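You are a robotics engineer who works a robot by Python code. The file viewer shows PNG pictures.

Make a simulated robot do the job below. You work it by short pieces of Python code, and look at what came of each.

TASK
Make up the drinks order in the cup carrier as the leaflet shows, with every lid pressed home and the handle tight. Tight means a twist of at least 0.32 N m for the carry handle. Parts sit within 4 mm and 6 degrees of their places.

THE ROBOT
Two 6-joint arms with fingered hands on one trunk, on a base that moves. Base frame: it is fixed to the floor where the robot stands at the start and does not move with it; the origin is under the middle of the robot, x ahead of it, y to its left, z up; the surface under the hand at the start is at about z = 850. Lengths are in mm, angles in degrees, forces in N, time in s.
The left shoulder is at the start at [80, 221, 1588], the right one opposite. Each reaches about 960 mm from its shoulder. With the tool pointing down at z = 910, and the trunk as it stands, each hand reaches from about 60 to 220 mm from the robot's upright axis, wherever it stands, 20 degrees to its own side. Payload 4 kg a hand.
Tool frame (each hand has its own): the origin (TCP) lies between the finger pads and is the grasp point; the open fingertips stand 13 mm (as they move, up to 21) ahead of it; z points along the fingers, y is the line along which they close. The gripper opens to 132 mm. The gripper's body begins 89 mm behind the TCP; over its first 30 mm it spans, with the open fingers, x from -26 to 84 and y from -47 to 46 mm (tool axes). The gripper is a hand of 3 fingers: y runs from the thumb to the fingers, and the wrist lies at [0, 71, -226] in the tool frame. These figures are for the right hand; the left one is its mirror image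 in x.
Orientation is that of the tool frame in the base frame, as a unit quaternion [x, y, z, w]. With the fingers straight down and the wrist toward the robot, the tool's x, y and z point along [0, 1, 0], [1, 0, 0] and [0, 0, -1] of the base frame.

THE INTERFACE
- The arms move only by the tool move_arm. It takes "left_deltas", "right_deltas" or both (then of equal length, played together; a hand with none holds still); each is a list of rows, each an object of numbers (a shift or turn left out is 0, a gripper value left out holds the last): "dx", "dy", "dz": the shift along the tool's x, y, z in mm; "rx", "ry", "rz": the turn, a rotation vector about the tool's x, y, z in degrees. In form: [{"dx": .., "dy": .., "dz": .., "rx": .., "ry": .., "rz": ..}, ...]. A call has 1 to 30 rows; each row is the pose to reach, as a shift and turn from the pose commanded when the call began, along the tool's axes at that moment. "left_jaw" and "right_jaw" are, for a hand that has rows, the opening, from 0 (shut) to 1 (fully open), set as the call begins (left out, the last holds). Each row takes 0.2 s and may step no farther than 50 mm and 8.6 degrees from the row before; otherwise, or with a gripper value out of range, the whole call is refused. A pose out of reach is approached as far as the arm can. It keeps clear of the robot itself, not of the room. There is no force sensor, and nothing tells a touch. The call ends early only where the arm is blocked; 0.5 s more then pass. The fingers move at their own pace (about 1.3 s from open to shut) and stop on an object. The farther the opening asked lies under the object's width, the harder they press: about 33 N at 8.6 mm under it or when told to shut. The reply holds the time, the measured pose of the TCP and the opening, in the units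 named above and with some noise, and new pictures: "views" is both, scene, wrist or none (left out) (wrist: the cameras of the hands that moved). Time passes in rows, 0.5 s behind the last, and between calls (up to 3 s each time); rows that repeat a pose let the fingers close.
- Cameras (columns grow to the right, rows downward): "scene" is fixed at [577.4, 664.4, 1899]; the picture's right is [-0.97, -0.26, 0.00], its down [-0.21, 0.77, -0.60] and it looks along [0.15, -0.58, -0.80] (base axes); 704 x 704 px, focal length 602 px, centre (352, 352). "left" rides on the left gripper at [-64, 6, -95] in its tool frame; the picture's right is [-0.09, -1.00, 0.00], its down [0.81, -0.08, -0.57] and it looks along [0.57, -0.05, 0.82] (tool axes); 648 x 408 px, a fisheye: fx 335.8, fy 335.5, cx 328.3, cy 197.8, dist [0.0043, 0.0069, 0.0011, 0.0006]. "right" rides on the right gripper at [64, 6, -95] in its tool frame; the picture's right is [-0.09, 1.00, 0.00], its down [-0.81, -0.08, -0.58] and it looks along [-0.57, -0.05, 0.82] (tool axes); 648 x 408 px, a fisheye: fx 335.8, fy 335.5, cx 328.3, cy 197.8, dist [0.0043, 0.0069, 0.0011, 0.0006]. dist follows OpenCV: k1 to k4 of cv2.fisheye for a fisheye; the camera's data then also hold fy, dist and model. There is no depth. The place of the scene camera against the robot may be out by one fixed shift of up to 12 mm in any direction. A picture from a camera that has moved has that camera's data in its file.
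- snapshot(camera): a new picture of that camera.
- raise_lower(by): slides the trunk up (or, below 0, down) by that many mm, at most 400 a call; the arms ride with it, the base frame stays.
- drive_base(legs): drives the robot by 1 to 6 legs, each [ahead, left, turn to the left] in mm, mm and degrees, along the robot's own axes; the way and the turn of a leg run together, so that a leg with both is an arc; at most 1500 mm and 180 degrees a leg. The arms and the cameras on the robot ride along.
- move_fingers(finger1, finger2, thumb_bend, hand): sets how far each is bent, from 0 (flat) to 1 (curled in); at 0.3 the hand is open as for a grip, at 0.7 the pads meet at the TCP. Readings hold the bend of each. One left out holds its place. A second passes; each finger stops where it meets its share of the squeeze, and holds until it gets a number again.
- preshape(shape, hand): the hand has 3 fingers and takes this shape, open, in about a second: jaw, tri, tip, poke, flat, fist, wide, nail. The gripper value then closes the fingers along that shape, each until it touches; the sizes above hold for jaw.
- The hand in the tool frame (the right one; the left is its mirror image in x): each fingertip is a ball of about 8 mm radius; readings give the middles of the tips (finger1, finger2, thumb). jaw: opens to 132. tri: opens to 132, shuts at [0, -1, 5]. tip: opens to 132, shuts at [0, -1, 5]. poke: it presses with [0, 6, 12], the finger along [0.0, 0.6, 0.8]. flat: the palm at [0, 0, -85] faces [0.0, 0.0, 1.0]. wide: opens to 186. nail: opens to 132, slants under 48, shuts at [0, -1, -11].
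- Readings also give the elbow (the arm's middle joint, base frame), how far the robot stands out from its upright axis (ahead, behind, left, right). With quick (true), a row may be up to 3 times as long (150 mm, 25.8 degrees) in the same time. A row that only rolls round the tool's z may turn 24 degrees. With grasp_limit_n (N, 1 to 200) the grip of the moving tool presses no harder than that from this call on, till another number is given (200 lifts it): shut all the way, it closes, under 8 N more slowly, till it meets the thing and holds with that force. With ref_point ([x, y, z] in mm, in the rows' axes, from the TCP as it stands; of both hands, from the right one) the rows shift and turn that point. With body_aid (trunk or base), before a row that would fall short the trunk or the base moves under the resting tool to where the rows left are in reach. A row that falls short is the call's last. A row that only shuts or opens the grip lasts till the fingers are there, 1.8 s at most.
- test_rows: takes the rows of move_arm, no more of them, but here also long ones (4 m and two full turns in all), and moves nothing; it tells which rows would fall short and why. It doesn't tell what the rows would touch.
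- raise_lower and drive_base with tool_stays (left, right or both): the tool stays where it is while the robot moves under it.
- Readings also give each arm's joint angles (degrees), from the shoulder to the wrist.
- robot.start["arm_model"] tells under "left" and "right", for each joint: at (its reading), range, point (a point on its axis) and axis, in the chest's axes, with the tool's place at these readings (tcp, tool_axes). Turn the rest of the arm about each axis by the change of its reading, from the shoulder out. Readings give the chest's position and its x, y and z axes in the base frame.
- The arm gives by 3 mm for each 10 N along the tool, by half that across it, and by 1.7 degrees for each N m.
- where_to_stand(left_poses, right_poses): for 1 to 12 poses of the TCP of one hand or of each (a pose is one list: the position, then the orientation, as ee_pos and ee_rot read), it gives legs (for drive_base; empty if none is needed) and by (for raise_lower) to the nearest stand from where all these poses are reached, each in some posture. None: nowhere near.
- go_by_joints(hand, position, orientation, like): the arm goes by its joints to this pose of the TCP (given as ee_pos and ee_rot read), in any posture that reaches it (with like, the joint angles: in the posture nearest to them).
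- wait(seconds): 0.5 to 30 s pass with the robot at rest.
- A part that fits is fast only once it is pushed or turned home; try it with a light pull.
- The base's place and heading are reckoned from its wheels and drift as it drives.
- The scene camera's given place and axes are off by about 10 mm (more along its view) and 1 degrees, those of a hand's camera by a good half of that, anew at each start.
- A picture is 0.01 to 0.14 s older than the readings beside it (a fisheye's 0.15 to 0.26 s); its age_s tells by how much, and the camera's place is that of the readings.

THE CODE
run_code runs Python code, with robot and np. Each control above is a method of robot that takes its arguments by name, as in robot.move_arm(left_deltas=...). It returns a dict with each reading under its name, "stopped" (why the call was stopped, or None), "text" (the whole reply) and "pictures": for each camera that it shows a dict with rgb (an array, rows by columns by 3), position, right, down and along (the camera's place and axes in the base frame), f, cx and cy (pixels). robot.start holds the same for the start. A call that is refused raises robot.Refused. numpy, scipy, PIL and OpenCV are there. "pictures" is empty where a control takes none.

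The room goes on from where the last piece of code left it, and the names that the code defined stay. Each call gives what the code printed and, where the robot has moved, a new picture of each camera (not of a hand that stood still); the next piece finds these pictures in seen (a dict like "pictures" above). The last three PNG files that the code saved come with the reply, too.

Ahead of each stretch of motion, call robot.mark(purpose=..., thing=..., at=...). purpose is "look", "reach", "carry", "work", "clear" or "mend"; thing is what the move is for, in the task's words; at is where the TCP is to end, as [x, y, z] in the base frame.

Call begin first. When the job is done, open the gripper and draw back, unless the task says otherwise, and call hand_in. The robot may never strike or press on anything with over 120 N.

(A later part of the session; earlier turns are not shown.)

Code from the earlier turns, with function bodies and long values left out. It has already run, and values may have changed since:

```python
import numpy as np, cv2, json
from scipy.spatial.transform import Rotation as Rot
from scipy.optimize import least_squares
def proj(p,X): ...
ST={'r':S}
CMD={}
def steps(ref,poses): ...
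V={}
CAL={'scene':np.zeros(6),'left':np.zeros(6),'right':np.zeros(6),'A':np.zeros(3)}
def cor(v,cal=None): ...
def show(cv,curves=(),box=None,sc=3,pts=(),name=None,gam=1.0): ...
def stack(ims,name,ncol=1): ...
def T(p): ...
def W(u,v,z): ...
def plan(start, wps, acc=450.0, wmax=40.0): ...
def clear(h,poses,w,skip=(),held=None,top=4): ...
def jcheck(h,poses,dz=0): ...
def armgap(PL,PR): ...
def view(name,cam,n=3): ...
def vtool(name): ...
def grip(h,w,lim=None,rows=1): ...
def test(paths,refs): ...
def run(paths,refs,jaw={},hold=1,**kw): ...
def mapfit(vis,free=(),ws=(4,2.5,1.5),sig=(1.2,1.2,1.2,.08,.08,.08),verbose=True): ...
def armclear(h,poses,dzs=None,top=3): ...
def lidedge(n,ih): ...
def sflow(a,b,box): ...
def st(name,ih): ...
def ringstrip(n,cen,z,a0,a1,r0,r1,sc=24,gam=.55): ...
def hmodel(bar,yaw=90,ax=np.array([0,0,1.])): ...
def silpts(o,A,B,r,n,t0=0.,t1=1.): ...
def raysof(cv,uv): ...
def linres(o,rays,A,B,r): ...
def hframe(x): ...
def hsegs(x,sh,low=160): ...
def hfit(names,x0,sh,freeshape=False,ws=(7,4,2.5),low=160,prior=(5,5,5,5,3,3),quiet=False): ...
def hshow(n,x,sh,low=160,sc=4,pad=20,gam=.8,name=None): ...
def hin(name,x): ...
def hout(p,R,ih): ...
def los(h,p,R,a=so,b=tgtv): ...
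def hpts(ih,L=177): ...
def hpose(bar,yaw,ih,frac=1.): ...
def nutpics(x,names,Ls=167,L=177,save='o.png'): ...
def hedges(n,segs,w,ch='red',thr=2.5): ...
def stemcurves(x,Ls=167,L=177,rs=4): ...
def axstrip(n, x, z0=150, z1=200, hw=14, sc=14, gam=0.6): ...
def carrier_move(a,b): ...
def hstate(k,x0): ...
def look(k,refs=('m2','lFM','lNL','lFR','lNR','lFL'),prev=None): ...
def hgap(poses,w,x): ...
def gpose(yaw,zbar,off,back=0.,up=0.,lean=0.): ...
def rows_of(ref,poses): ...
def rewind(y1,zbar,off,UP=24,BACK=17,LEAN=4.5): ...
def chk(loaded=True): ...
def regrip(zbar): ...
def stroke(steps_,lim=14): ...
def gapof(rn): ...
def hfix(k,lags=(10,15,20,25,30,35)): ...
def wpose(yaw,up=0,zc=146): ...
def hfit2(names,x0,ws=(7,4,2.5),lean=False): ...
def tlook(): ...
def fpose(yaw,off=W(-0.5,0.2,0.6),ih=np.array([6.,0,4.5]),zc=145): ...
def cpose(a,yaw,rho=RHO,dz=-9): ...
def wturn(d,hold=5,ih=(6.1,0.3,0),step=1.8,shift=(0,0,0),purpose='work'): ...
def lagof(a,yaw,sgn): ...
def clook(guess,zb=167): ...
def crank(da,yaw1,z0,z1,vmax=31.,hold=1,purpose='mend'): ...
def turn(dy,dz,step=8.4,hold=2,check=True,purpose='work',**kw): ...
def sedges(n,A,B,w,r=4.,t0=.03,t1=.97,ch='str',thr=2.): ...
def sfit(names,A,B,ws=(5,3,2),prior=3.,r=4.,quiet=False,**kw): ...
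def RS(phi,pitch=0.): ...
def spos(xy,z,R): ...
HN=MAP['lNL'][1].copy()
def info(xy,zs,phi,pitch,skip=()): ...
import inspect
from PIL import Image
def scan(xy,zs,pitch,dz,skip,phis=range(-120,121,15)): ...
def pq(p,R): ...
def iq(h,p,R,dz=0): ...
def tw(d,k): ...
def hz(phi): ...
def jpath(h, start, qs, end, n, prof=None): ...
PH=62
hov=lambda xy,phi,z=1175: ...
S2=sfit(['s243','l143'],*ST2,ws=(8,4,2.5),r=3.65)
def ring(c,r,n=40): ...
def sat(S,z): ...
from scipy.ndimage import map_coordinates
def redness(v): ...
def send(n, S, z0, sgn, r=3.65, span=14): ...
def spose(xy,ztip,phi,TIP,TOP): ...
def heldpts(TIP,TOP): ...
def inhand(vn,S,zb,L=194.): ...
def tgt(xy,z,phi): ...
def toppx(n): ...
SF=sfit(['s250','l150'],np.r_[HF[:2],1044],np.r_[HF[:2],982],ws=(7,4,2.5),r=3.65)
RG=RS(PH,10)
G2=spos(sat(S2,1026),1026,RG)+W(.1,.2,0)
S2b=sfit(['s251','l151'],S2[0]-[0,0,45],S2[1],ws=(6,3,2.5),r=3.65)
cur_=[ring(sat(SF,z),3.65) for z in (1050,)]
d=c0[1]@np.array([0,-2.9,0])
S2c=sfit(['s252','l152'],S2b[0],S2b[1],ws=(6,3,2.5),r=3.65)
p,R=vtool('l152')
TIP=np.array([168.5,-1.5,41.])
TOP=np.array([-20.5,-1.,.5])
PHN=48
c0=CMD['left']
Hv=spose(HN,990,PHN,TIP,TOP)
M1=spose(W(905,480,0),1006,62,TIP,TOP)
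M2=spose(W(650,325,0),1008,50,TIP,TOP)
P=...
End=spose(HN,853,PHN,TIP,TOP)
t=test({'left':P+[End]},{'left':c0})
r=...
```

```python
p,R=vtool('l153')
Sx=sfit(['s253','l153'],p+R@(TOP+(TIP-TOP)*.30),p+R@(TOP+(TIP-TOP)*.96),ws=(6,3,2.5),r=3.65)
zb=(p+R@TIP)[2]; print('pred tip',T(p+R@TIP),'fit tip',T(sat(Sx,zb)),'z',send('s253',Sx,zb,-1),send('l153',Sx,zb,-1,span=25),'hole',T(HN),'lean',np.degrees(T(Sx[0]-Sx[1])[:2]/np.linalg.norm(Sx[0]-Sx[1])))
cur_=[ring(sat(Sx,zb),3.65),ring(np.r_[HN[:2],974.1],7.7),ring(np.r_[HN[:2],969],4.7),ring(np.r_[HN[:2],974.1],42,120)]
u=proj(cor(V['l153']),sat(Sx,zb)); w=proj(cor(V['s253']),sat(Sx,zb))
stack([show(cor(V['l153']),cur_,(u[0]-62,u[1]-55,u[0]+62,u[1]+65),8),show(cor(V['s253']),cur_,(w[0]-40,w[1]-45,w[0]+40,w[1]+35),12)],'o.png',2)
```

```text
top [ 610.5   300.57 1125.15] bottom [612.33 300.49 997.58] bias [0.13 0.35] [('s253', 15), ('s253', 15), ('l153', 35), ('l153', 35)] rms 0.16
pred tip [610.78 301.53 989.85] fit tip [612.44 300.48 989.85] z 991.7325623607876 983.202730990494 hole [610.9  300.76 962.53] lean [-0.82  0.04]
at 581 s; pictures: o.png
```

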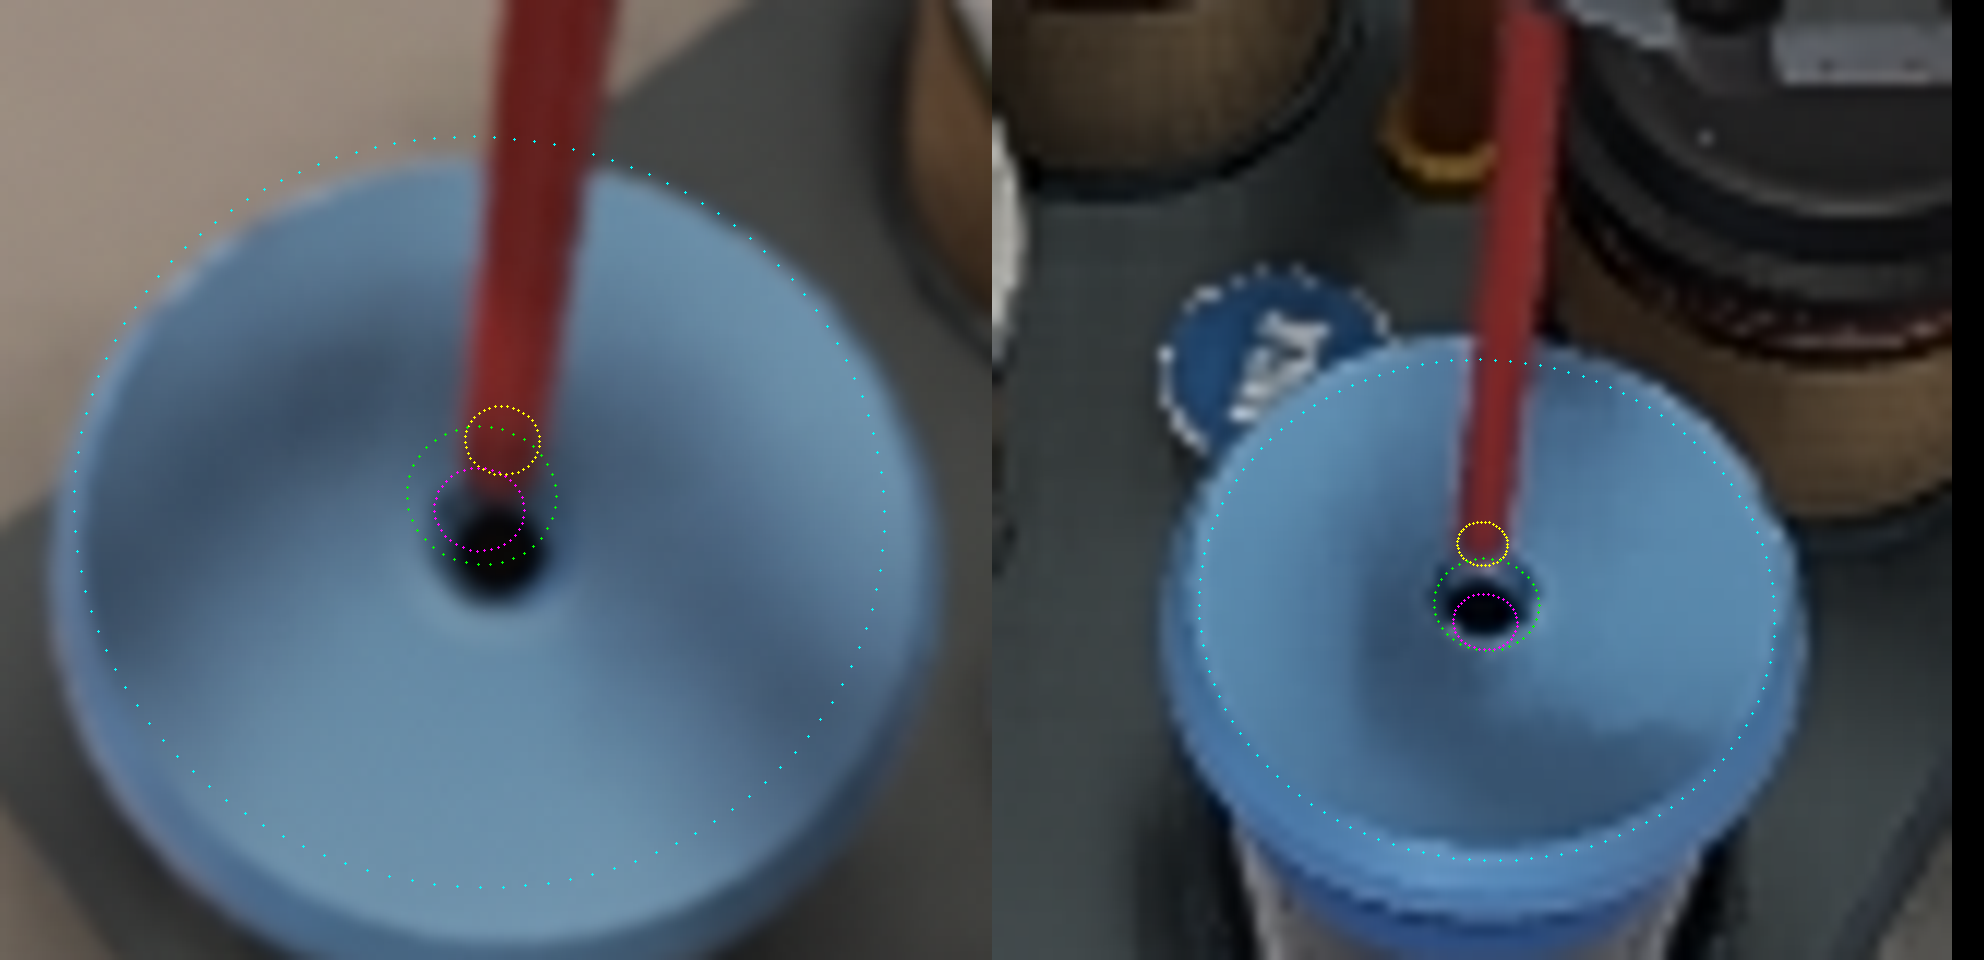

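```python
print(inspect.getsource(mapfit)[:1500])
p_b,R_b=vtool('l153')
mapfit({'l153':['lNL','lFL','m1']})
p,R=vtool('l153'); print(T(p-p_b),np.degrees(Rot.from_matrix(R@R_b.T).as_rotvec()))
Sx=sfit(['s253','l153'],Sx[0],Sx[1],ws=(6,3,2.5),r=3.65)
print('fit tip',T(sat(Sx,zb)),'z',send('s253',Sx,zb,-1),send('l153',Sx,zb,-1,span=25),'hole',T(HN),'lean',np.degrees(T(Sx[0]-Sx[1])[:2]/np.linalg.norm(Sx[0]-Sx[1])))
cur_=[ring(sat(Sx,zb),3.65),ring(np.r_[HN[:2],974.1],7.7),ring(np.r_[HN[:2],969],4.7),ring(np.r_[HN[:2],974.1],44,120)]
stack([show(cor(V['l153']),cur_,(u[0]-62,u[1]-55,u[0]+62,u[1]+65),8),show(cor(V['s253']),cur_,(w[0]-40,w[1]-45,w[0]+40,w[1]+35),12)],'o.png',2)
```

```text
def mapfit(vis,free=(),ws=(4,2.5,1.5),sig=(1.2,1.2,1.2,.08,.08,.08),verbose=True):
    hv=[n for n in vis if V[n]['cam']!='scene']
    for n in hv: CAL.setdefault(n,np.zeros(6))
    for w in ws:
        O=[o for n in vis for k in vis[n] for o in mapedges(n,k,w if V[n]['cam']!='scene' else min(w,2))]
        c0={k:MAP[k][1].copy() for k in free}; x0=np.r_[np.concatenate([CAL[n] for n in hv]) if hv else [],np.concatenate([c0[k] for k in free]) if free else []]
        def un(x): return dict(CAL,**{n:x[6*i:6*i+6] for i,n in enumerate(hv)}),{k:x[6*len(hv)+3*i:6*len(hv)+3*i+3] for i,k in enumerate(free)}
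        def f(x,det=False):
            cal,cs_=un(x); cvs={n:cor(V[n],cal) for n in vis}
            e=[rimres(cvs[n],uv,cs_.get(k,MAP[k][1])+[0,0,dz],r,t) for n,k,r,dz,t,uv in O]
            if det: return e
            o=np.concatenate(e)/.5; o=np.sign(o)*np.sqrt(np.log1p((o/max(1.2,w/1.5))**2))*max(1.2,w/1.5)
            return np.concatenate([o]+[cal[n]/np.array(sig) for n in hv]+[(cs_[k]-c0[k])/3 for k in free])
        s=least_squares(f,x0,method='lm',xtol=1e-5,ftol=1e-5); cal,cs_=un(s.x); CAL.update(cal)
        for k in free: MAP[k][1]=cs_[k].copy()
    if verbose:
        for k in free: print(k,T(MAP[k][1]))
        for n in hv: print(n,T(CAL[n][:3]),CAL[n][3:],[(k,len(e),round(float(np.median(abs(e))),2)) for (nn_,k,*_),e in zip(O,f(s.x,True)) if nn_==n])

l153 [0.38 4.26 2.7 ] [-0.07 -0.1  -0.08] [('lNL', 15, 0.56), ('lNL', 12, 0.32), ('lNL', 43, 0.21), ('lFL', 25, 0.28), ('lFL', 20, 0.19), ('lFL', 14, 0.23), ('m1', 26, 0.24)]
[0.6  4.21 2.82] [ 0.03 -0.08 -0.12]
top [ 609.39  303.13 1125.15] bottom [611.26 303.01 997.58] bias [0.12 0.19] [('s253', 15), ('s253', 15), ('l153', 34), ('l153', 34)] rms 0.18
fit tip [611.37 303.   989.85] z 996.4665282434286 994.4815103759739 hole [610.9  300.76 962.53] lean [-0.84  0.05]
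at 581 s; pictures: o.png
```

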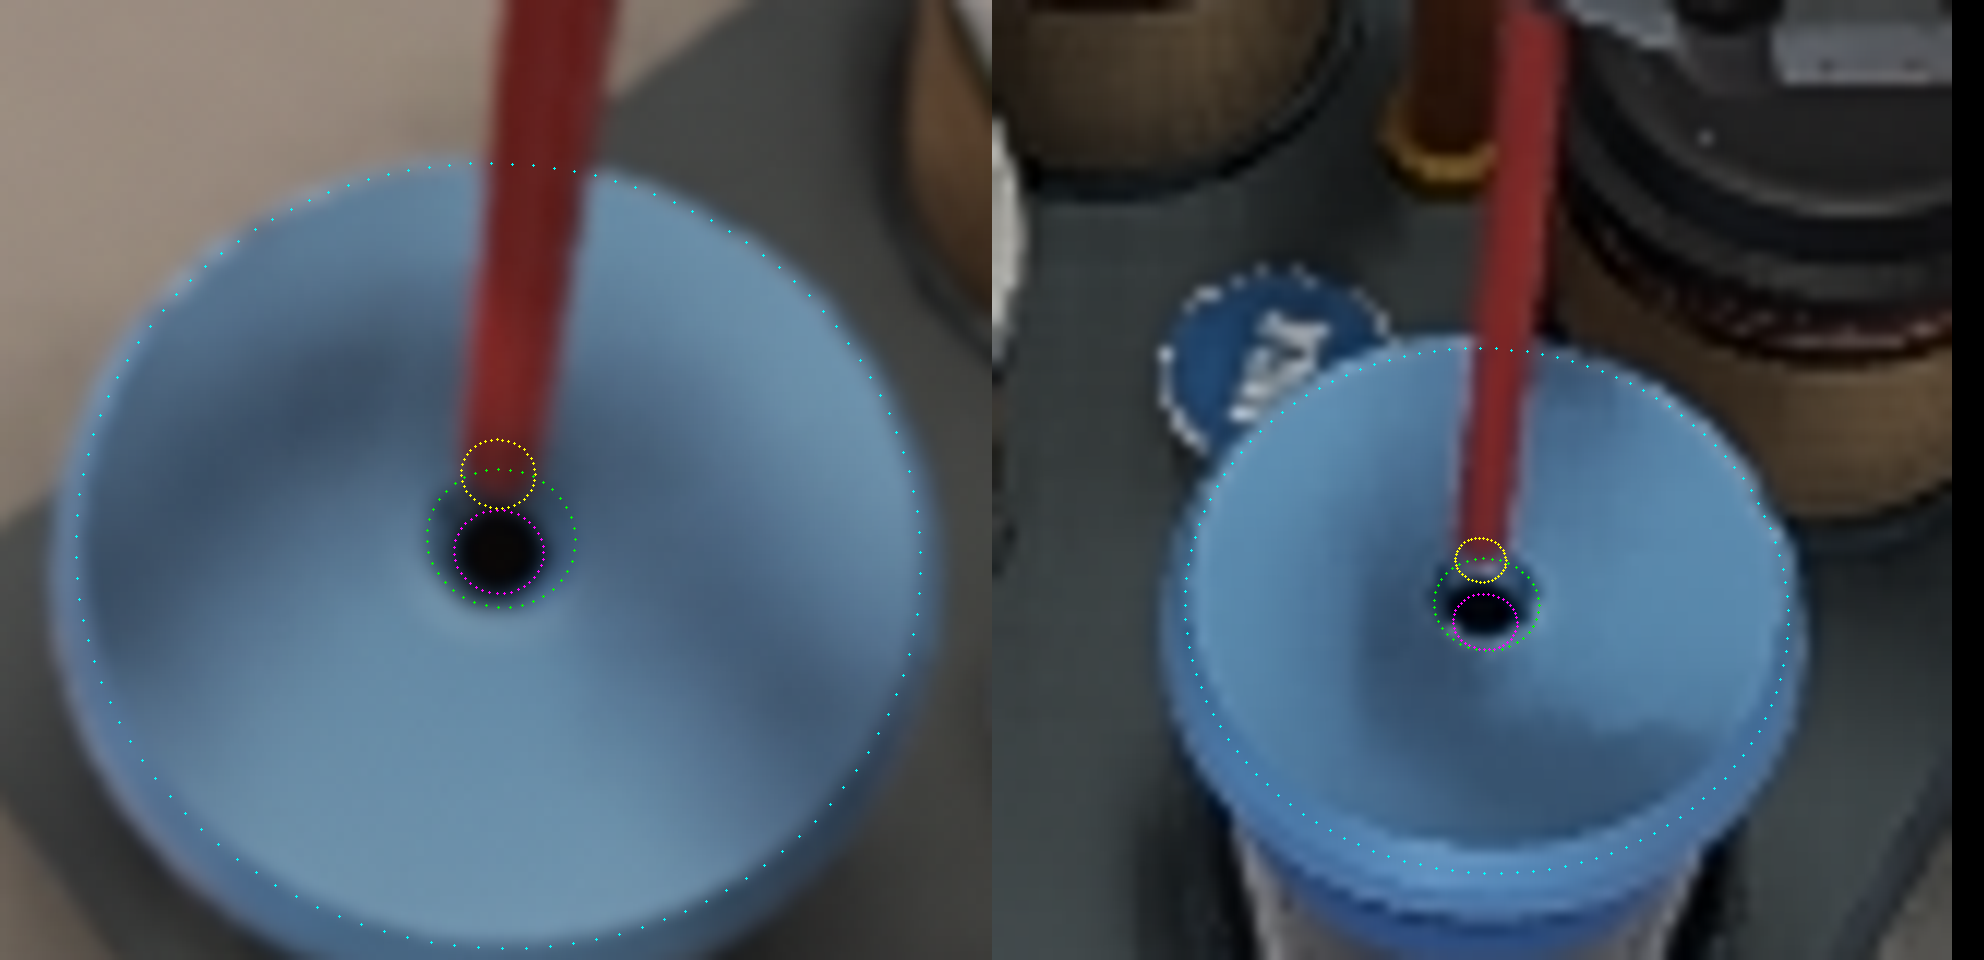

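```python
TIP,TOP=inhand('l153',Sx,993.5); print(TIP,TOP)
c0=CMD['left']; e=vtool('l153')[0]-c0[0]; Re=vtool('l153')[1]@c0[1].T; print(T(e),np.degrees(Rot.from_matrix(Re).as_rotvec()))
hole=HN-hz(PHN)*.3
P=[tgt(hole,z,PHN) for z in (990,986,981,975,969,962,953,943)]
print(steps(c0,P))
robot.mark(purpose='work',thing='second straw into the near blue lid',at=list(map(float,tgt(hole,855,PHN)[0])))
r=run({'left':P},{'left':c0},hold=1)
view('s254','scene',8); view('l154','left',4); print(r['left_fingertips'],toppx('l154'))
CAL['l154']=CAL['l153'].copy(); mapfit({'l154':['lNL','lFL','m1']})
p,R=vtool('l154')
Sx=sfit(['s254','l154'],p+R@(TOP+(TIP-TOP)*.30),np.r_[HN[:2],982],ws=(6,3,2.5),r=3.65)
print('at lid',T(sat(Sx,972)-HN),'lean',np.degrees(T(Sx[0]-Sx[1])[:2]/np.linalg.norm(Sx[0]-Sx[1])))
u=proj(cor(V['l154']),sat(Sx,975)); w=proj(cor(V['s254']),sat(Sx,975))
stack([show(cor(V['l154']),[],(u[0]-60,u[1]-60,u[0]+60,u[1]+60),7),show(cor(V['s254']),[],(w[0]-40,w[1]-45,w[0]+40,w[1]+35),10.5)],'o.png',2)
```

```text
[168.17  -3.21  38.56] [-21.39  -0.47  -2.65]
[-0.    4.33  2.65] [ 0.19 -0.29  0.06]
(np.float64(10.0), np.float64(0.842059198457825))
t=583.2 left: T[ 609.03  294.6  1112.6 ] err [ 0.2  -0.66 -0.3 ] yawT 138.3 tilt [37.05 41.85] grip 0.2 chestz 1586.3
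[[-12.4, 2.6, 4.4], [11.5, 1.9, 4.5], [0.2, -5.8, 2.2]] 114.63
l154 [-0.96  2.24  1.58] [ 0.06 -0.22 -0.09] [('lNL', 18, 0.55), ('lNL', 17, 0.22), ('lNL', 17, 0.37), ('lFL', 29, 0.13), ('lFL', 24, 0.31), ('m1', 30, 0.4)]
top [ 613.71  298.82 1077.37] bottom [607.56 298.82 982.  ] bias [ 0.5  -0.42] [('s254', 5), ('l154', 6), ('l154', 4)] rms 0.8
at lid [-3.98 -1.94  9.47] lean [3.69 0.  ]
at 583 s; pictures: scene, left, o.png
```

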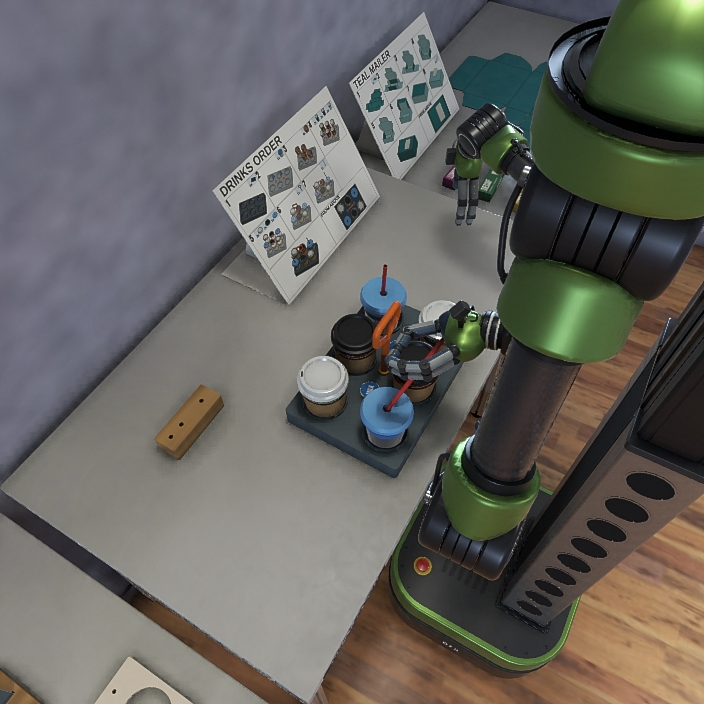

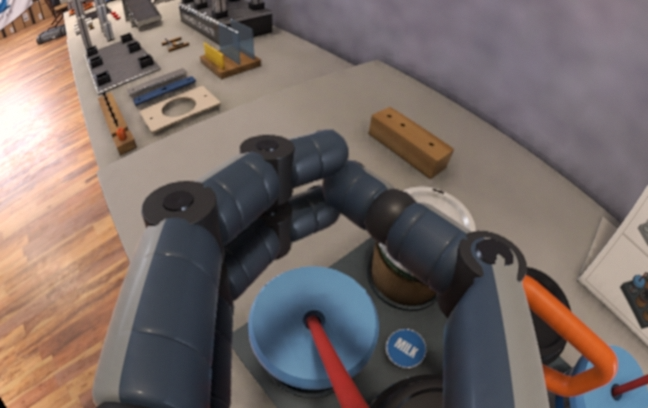

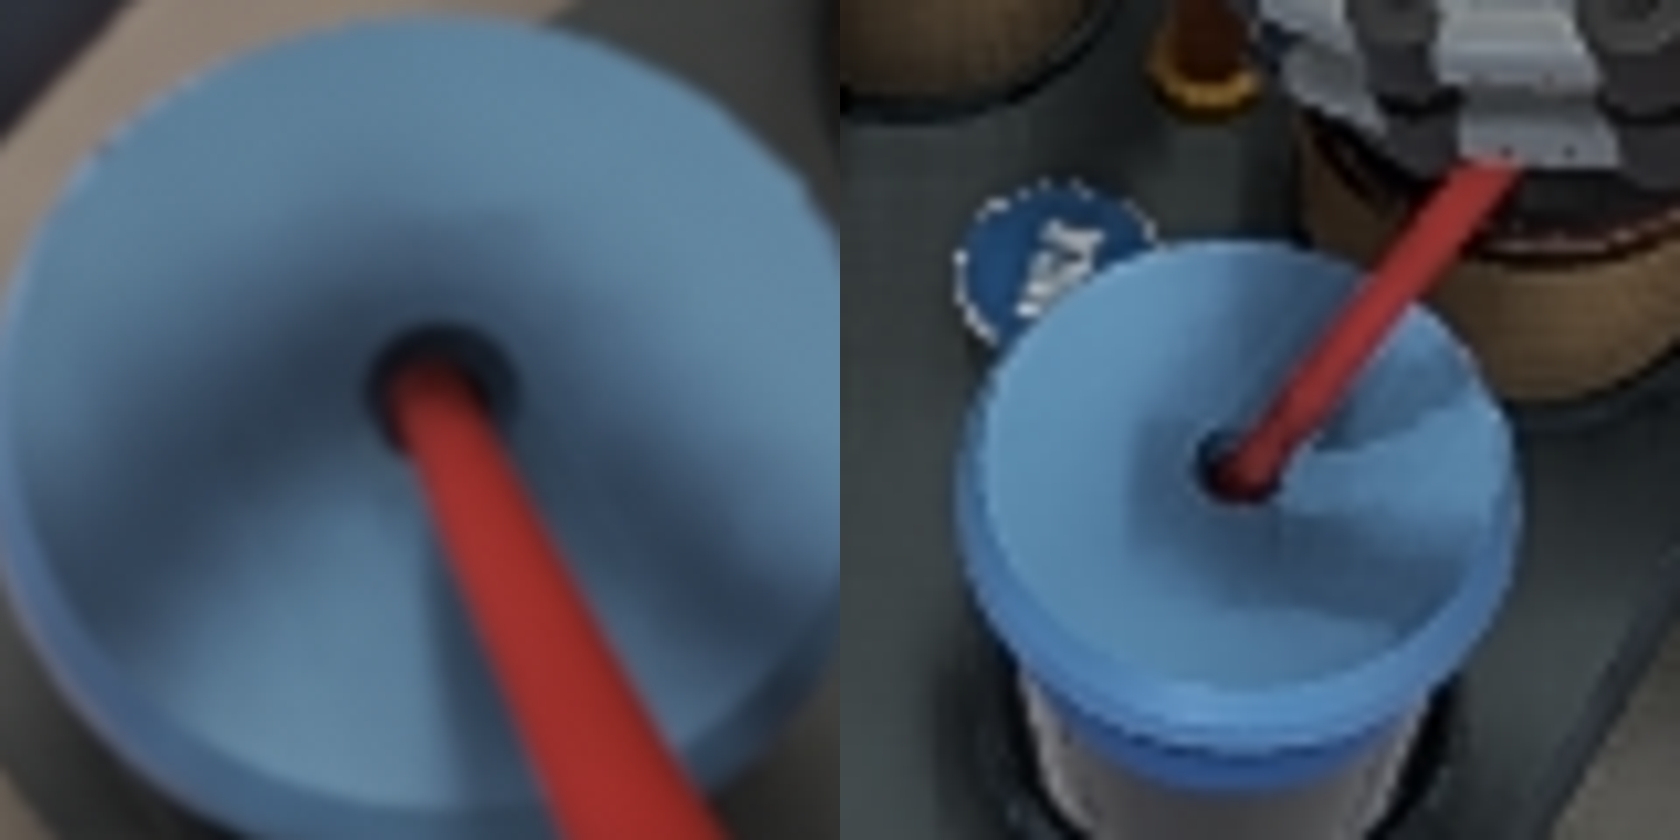

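```python
view('s255','scene',10); view('l155','left',4); view('r255','right',3)
CAL['l155']=CAL['l154'].copy(); mapfit({'l155':['lNL','lFL','m1']})
stack([show(cor(V['s255']),[],(355,290,505,440),7),show(cor(V['l155']),[],(230,240,420,408),4.8)],'o.png',2)
Image.fromarray(V['r255']['rgb']).resize((1296,816),Image.LANCZOS).save('right.png')
print(ST['r']['time'])
```

```text
l155 [-1.03  2.21  1.49] [ 0.05 -0.22 -0.05] [('lNL', 19, 0.6), ('lNL', 6, 0.18), ('lNL', 17, 0.19), ('lNL', 19, 0.34), ('lFL', 27, 0.15), ('lFL', 21, 0.26), ('m1', 30, 0.37)]
583.2
at 583 s; pictures: right.png
```

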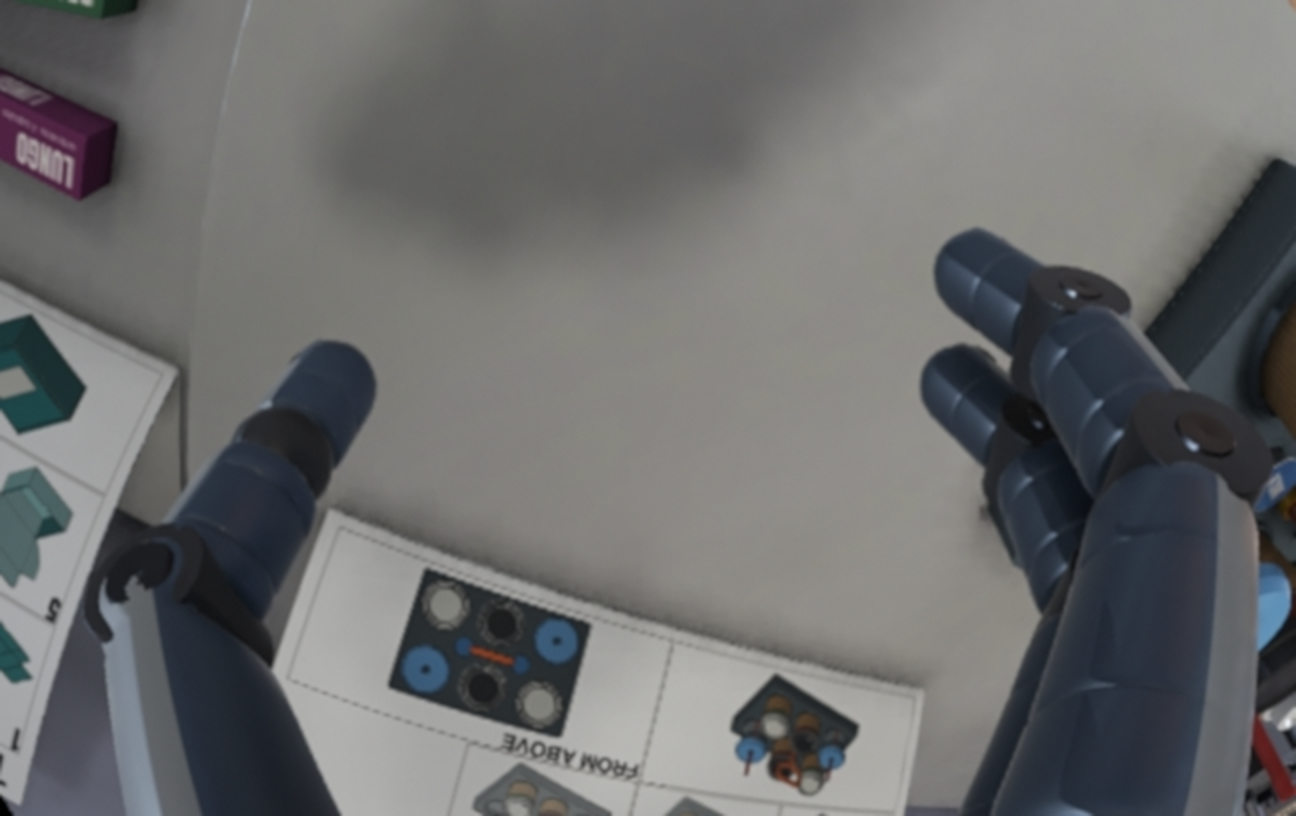

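```python
stack([show(cor(V['s255']),[],(360,295,500,435),8,gam=.8)],'o.png',1)
stack([show(cor(V['l155']),[],(200,220,450,408),5)],'o2.png',1)
```

```text
at 583 s; pictures: o.png, o2.png
```

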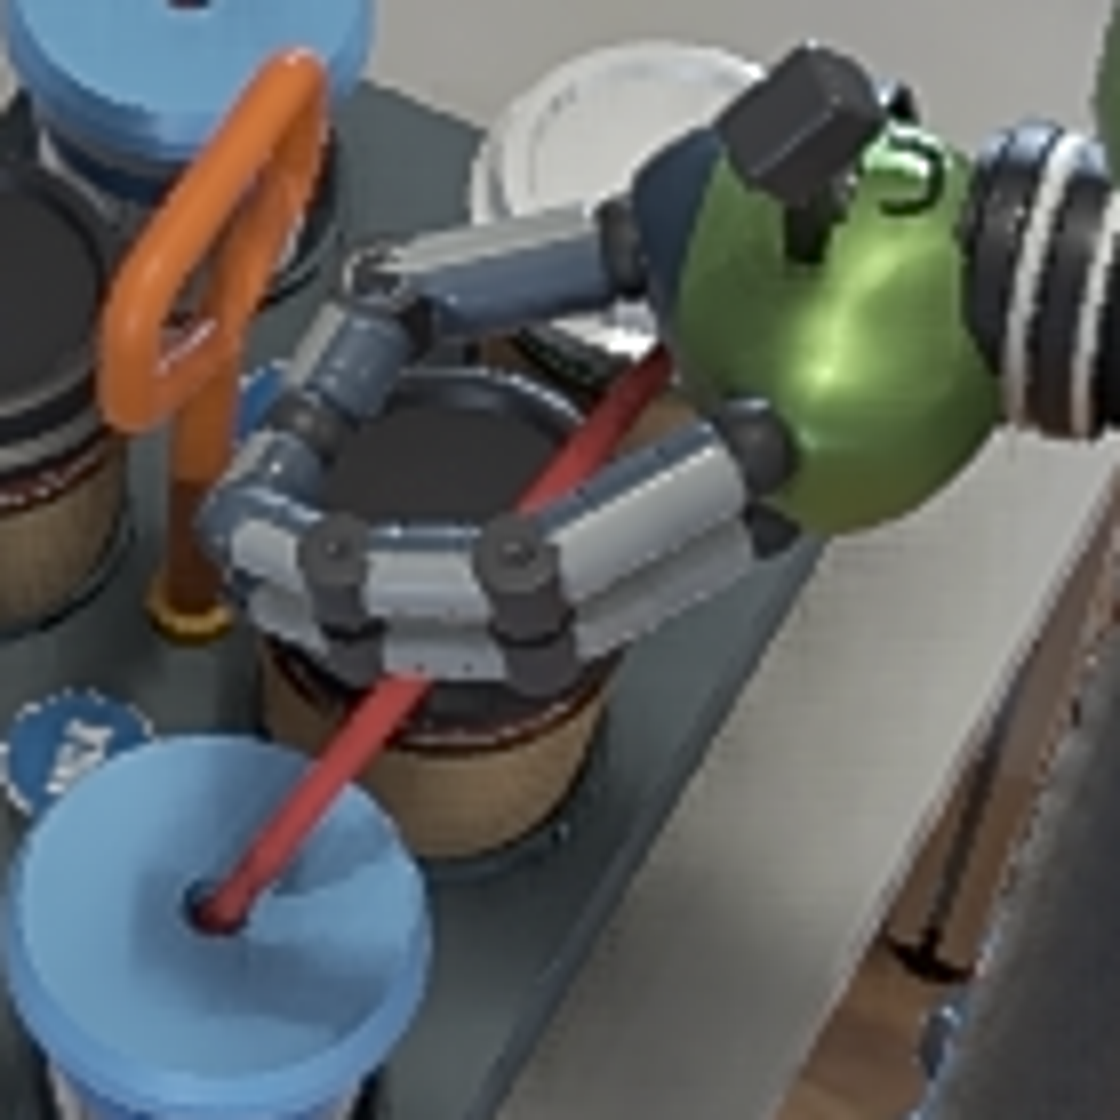

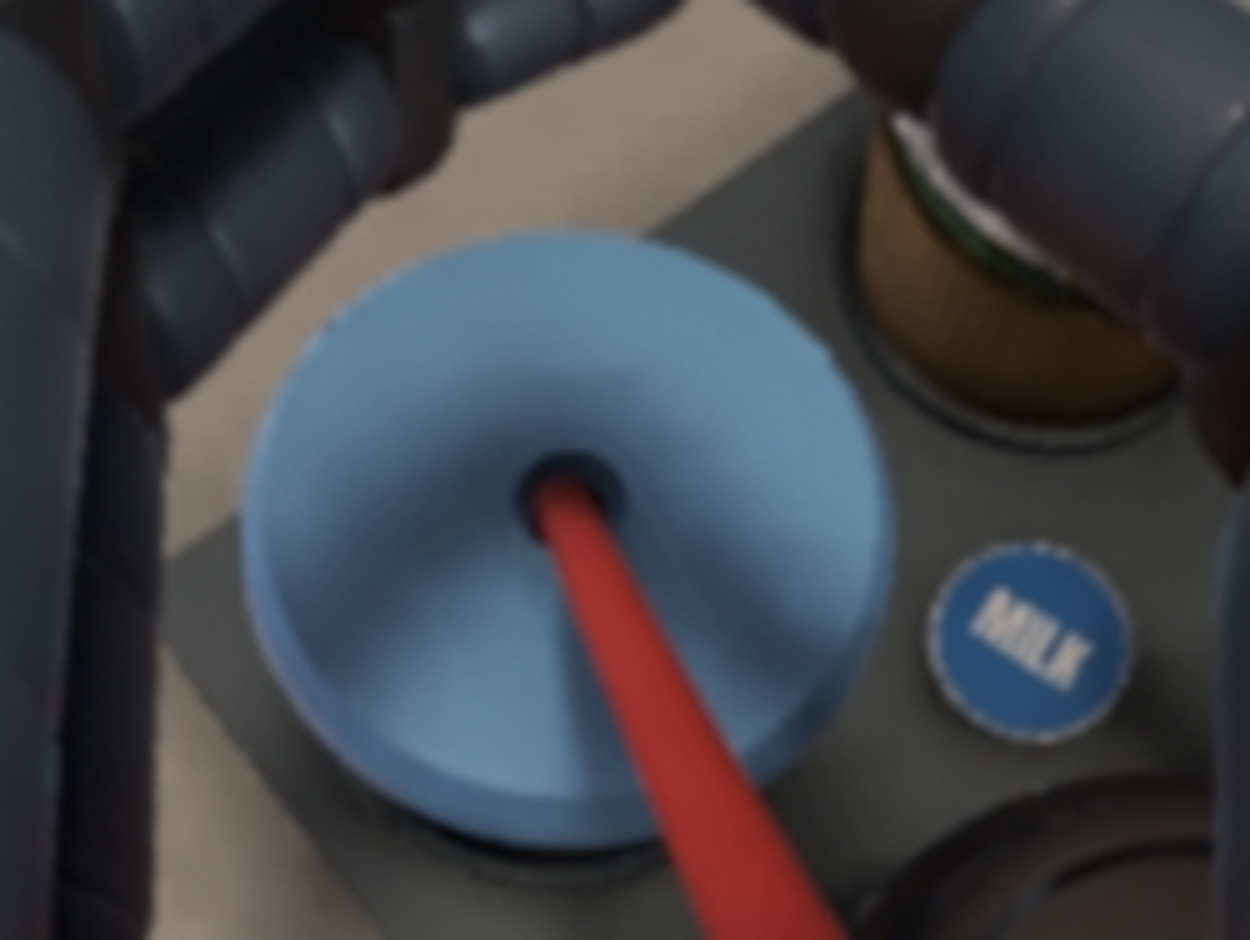

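```python
def plane(n,uv):
    cv=cor(V[n]); d=raysof(cv,np.array(uv,float)); nrm=np.cross(d[0],d[1]); nrm/=np.linalg.norm(nrm); return nrm,nrm@cv['position']
n1,d1=plane('s255',[(386.4,408.9),(442,340.5)]); n2,d2=plane('l155',[(312.5,319.5),(354.5,406.5)])
ax=np.cross(n1,n2); ax/=np.linalg.norm(ax); ax*=np.sign(ax[2]); print('planes angle',np.degrees(np.arccos(abs(n1@n2))))
B0=np.linalg.solve(np.array([n1,n2,[0,0,1]]),[d1,d2,972])
print('at 972',T(B0-HN),'tilt',np.degrees(np.arccos(ax[2])),'heading',np.degrees(np.arctan2(*T(ax)[1::-1])))
Sx=sfit(['s255','l155'],B0+ax*70,B0+ax*8,ws=(4,3,2.5),r=3.65,prior=5.)
ax=(Sx[0]-Sx[1])/np.linalg.norm(Sx[0]-Sx[1]); B0=sat(Sx,972)
print('at 972',T(B0-HN),'tilt',np.degrees(np.arccos(ax[2])),'heading',np.degrees(np.arctan2(*T(ax)[1::-1])))
p,R=vtool('l155')
for s_ in (0,50,100,130,150,170,190): print(s_,T(B0+ax*s_).round(),(R.T@(B0+ax*s_-p)).round(1))
cur_=[ring(np.r_[HN[:2],974.1],7.7)]+[X for X,s in silpts(cor(V['s255'])['position'],B0+ax*190,B0,3.65,40,0,1)]
cl_=[ring(np.r_[HN[:2],974.1],7.7)]+[X for X,s in silpts(cor(V['l155'])['position'],B0+ax*190,B0,3.65,40,0,1)]
stack([show(cor(V['s255']),cur_,(360,295,500,435),7,gam=.8),show(cor(V['l155']),cl_,(260,280,400,408),7)],'o.png',2)
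```

```text
planes angle 11.861066505969971
at 972 [1.88 7.22 9.47] tilt 34.002543587898 heading -122.44058483629097
top [ 591.63  276.11 1030.03] bottom [609.33 303.03 978.63] bias [ 0.14 -0.28] [('s255', 10), ('s255', 10), ('l155', 8), ('l155', 8)] rms 0.19
at 972 [0.71 5.75 9.47] tilt 32.077111726809065 heading -123.31997662959392
0 [612. 307. 972.] [136.5   2.2  40.8]
50 [ 597.  284. 1014.] [100.9  -1.2   5.8]
100 [ 582.  262. 1057.] [ 65.3  -4.5 -29.2]
130 [ 574.  249. 1082.] [ 43.9  -6.5 -50.1]
150 [ 568.  240. 1099.] [ 29.7  -7.9 -64.1]
170 [ 562.  231. 1116.] [ 15.5  -9.2 -78.1]
190 [ 556.  222. 1133.] [  1.2 -10.6 -92.1]
at 583 s; pictures: o.png
```

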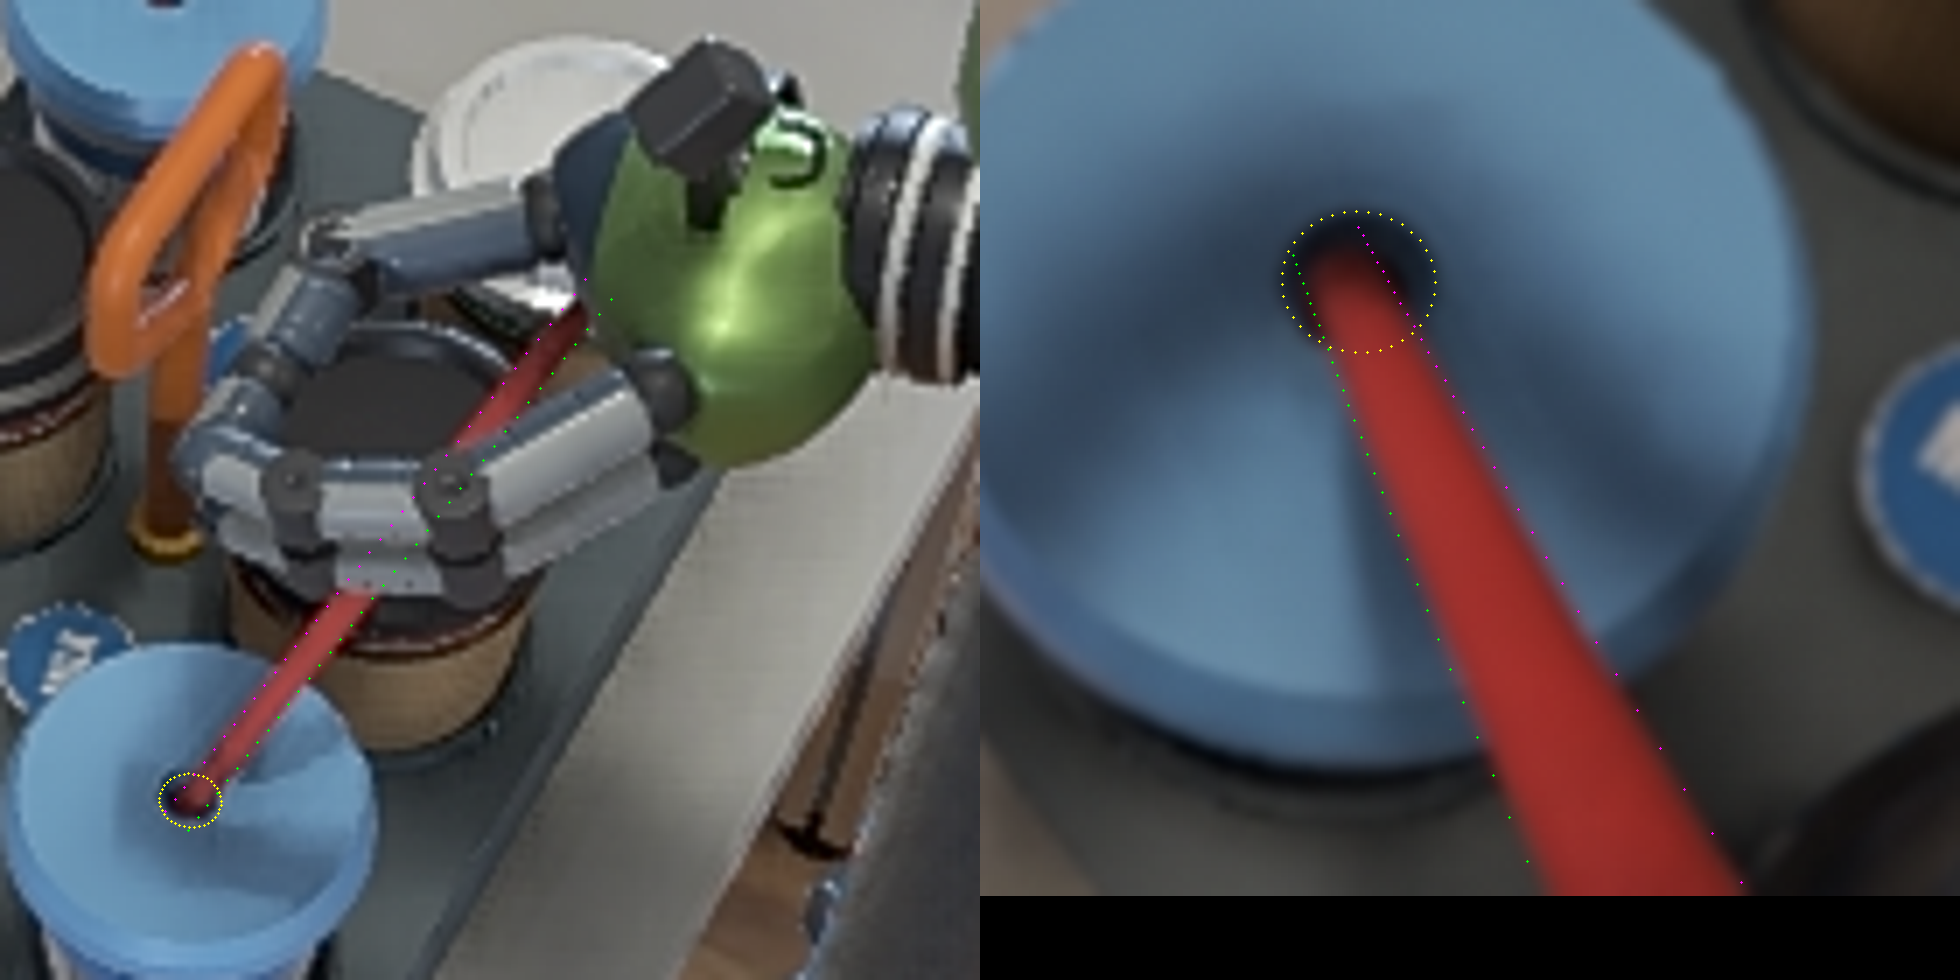

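```python
def rowedges(n,ys,xc,hw):
    f=redness(V[n]); L=[];Rr=[]
    for y in ys:
        x0=int(xc(y)-hw(y)); x1=int(xc(y)+hw(y))+1; xs=np.arange(x0,x1,.1); g=map_coordinates(f,[np.full_like(xs,y),xs],order=3); d=np.gradient(g)
        def pk(d):
            k=np.argmax(d); lo=max(0,k-20); w=np.maximum(d[lo:k+21]-.3*d[k],0); return (xs[lo:k+21]*w).sum()/w.sum()
        L.append((pk(d),y)); Rr.append((pk(-d),y))
    return np.array(L),np.array(Rr)
EL,ER=rowedges('l155',range(336,406,2),lambda y:312.5+(y-319.5)*.483,lambda y:13+(y-320)*.12)
SL,SR=rowedges('s255',[*range(383,404,1),*range(346,353)],lambda y:386.4+(408.9-y)*.813,lambda y:6)
print(EL[::6].round(1).tolist(),ER[::6].round(1).tolist())
cl=cor(V['l155']); cs=cor(V['s255'])
def dist_ray(cv,uv,B,a):
    d=raysof(cv,uv); n_=np.cross(d,a); n_/=np.linalg.norm(n_,axis=1)[:,None]; w=B-cv['position']; sd=n_@w
    # range along the ray to the nearest point
    t=np.einsum('ij,ij->i',np.cross(np.tile(w,(len(d),1)),a),np.cross(d,a))/np.sum(np.cross(d,a)**2,1); return sd,t
def fitlean(prior_hole=1.5,bias=.25):
    def f(x):
        B=np.r_[x[:2],971]; a=np.r_[x[2:4],1]; a/=np.linalg.norm(a); o=[]
        for cv,E1,E2,b,sg in ((cl,EL,ER,bias,.3),(cs,SL,SR,x[4],.3)):
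            for E,s_ in ((E1,1),(E2,-1)):
                sd,t=dist_ray(cv,E,B,a); o.append(((np.abs(sd)-3.65)*cv['f']/t-b)/sg)
        return np.r_[np.concatenate(o),(x[:2]-HN[:2])/prior_hole*3]
    s=least_squares(f,np.r_[B0[:2],ax[:2]/ax[2],0],loss='soft_l1'); x=s.x; a=np.r_[x[2:4],1]; a/=np.linalg.norm(a); B=np.r_[x[:2],971]
    print('at 971',T(B-HN)[:2],'tilt',np.degrees(np.arccos(a[2])).round(1),'heading',np.degrees(np.arctan2(*T(a)[1::-1])).round(1),'rms',np.sqrt(np.mean(f(x)**2)).round(2),'sb',x[4].round(2),'top in tool',(R.T@(B+a*190-p)).round(1),(R.T@(B+a*160-p)).round(1)); return B,a
for ph,b in ((100,.25),(100,0),(100,.5),(1.5,.25),(.3,.25)): Bf,af=fitlean(ph,b)
```

```text
[[312.1, 336.0], [316.8, 348.0], [321.6, 360.0], [326.5, 372.0], [331.4, 384.0], [336.4, 396.0]] [[326.6, 336.0], [333.2, 348.0], [340.0, 360.0], [346.9, 372.0], [354.4, 384.0], [361.5, 396.0]]
at 971 [1.01 5.77] tilt 34.0 heading -122.1 rms 1.83 sb 0.14 top in tool [  6.7 -13.9 -95.8] [ 27.3 -11.4 -74.1]
at 971 [0.95 6.  ] tilt 33.5 heading -122.3 rms 1.55 sb 0.14 top in tool [  5.4 -13.  -94.6] [ 26.3 -10.6 -73.1]
at 971 [1.13 5.67] tilt 34.6 heading -121.9 rms 2.11 sb 0.13 top in tool [  8.1 -14.7 -97. ] [ 28.5 -12.1 -75.2]
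at 971 [0.3  3.36] tilt 33.0 heading -122.8 rms 1.9 sb 0.14 top in tool [  4.8 -13.3 -95.9] [ 25.8 -11.  -74.6]
at 971 [-0.34  0.95] tilt 32.0 heading -123.5 rms 2.05 sb 0.15 top in tool [  3.  -12.7 -95.9] [ 24.3 -10.7 -74.9]
at 583 s; pictures: none, as the robot has not moved
```

```python
view('s256','scene',6); view('l156','left',3)
print('change',np.abs(redness(V['l156'])-redness(V['l155']))[300:405,290:380].max().round(1),np.abs(redness(V['s256'])-redness(V['s255']))[330:420,380:450].max().round(1))
Bf,af=fitlean(1.5,.25)
CP=np.r_[HN[:2],969.]; Q0=Bf+af*182; r0=np.linalg.norm(Q0-CP); t0=np.degrees(np.arccos((Q0-CP)[2]/r0)); h0=np.degrees(np.arctan2(*T(Q0-CP)[1::-1])); print('Q0',T(Q0),'r',r0,'tilt',t0,'heading',h0)
C0=CMD['left']
def qarc(t,dr=0):
    h=h0+(-130-h0)*(1-t/t0); return CP+(r0+dr)*(hz(h)*np.sin(np.radians(t))+np.array([0,0,np.cos(np.radians(t))]))
def parc(t,dr=0): return (C0[0]+qarc(t,dr)-Q0,C0[1])
sched=[(31.5,0),(29.5,-.3),(27,-1),(24.5,-2),(22,-3.5),(19,-6),(16,-9),(13,-13),(10,-18),(7,-24),(4,-30)]
P=[parc(*x) for x in sched]
print([T(x[0]).round().tolist() for x in P]); print(steps(C0,P),clear('left',[C0]+P,2,skip=('T2',)),jcheck('left',P),test({'left':P},{'left':C0}))
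```

```text
change 2.8 1.2
at 971 [0.3  3.36] tilt 33.0 heading -122.8 rms 1.9 sb 0.14 top in tool [  4.8 -13.3 -95.9] [ 25.8 -11.  -74.6]
Q0 [ 557.54  220.75 1123.62] r 182.0890518440326 tilt 31.88125620323544 heading -123.70412442214267
[[609.0, 296.0, 1114.0], [612.0, 301.0, 1116.0], [615.0, 308.0, 1120.0], [619.0, 314.0, 1122.0], [623.0, 321.0, 1124.0], [628.0, 329.0, 1125.0], [634.0, 337.0, 1125.0], [639.0, 345.0, 1123.0], [645.0, 353.0, 1120.0], [650.0, 360.0, 1115.0], [655.0, 367.0, 1110.0]]
(np.float64(10.351825936842328), np.float64(0.0)) {'handle': 57, 'cNL': 114, 'stem': 122, 'cFL': 123} margin 19 maxstep 3 elbow z 1234 q [-68. -35.   0. 115.  98.  73.  15.] ok
at 583 s; pictures: scene
```

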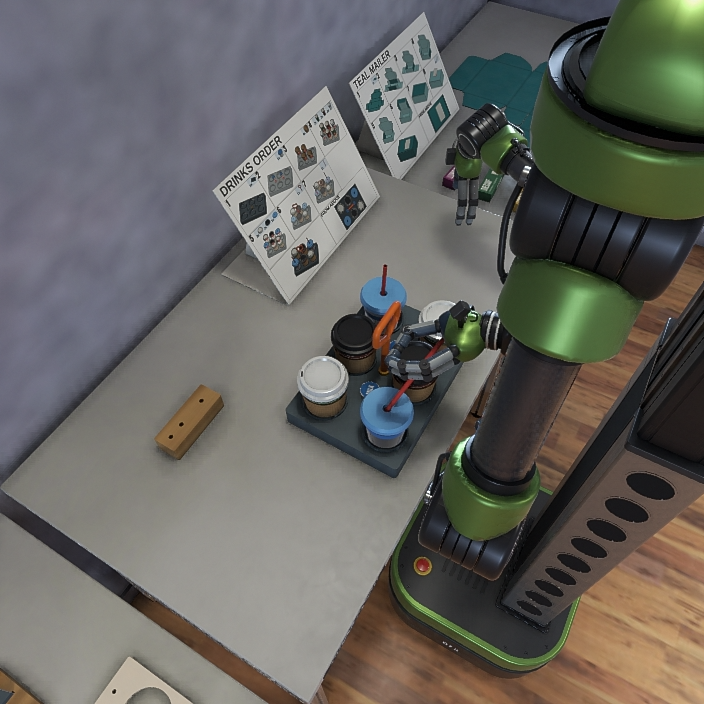

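```python
sched1=[(31,-.3),(29.5,-1),(28,-1.7),(26.3,-2.5),(24.6,-3.3),(23.5,-4)]
P=[parc(*x) for x in sched1]
robot.mark(purpose='mend',thing='second straw, leaning in the near blue lid',at=list(map(float,parc(4,-30)[0])))
r=run({'left':P},{'left':C0},hold=1)
view('s257','scene',8); view('l157','left',4)
stack([show(cor(V['s257']),[],(350,295,490,435),7,gam=.8),show(cor(V['l157']),[],(240,250,420,408),5.4)],'o.png',2)
```

```text
t=584.9 left: T[ 621.96  317.13 1121.01] err [ 0.86 -0.23 -0.59] yawT 138.3 tilt [37.1  41.83] grip 0.0 chestz 1586.3
at 585 s; pictures: scene, left, o.png
```

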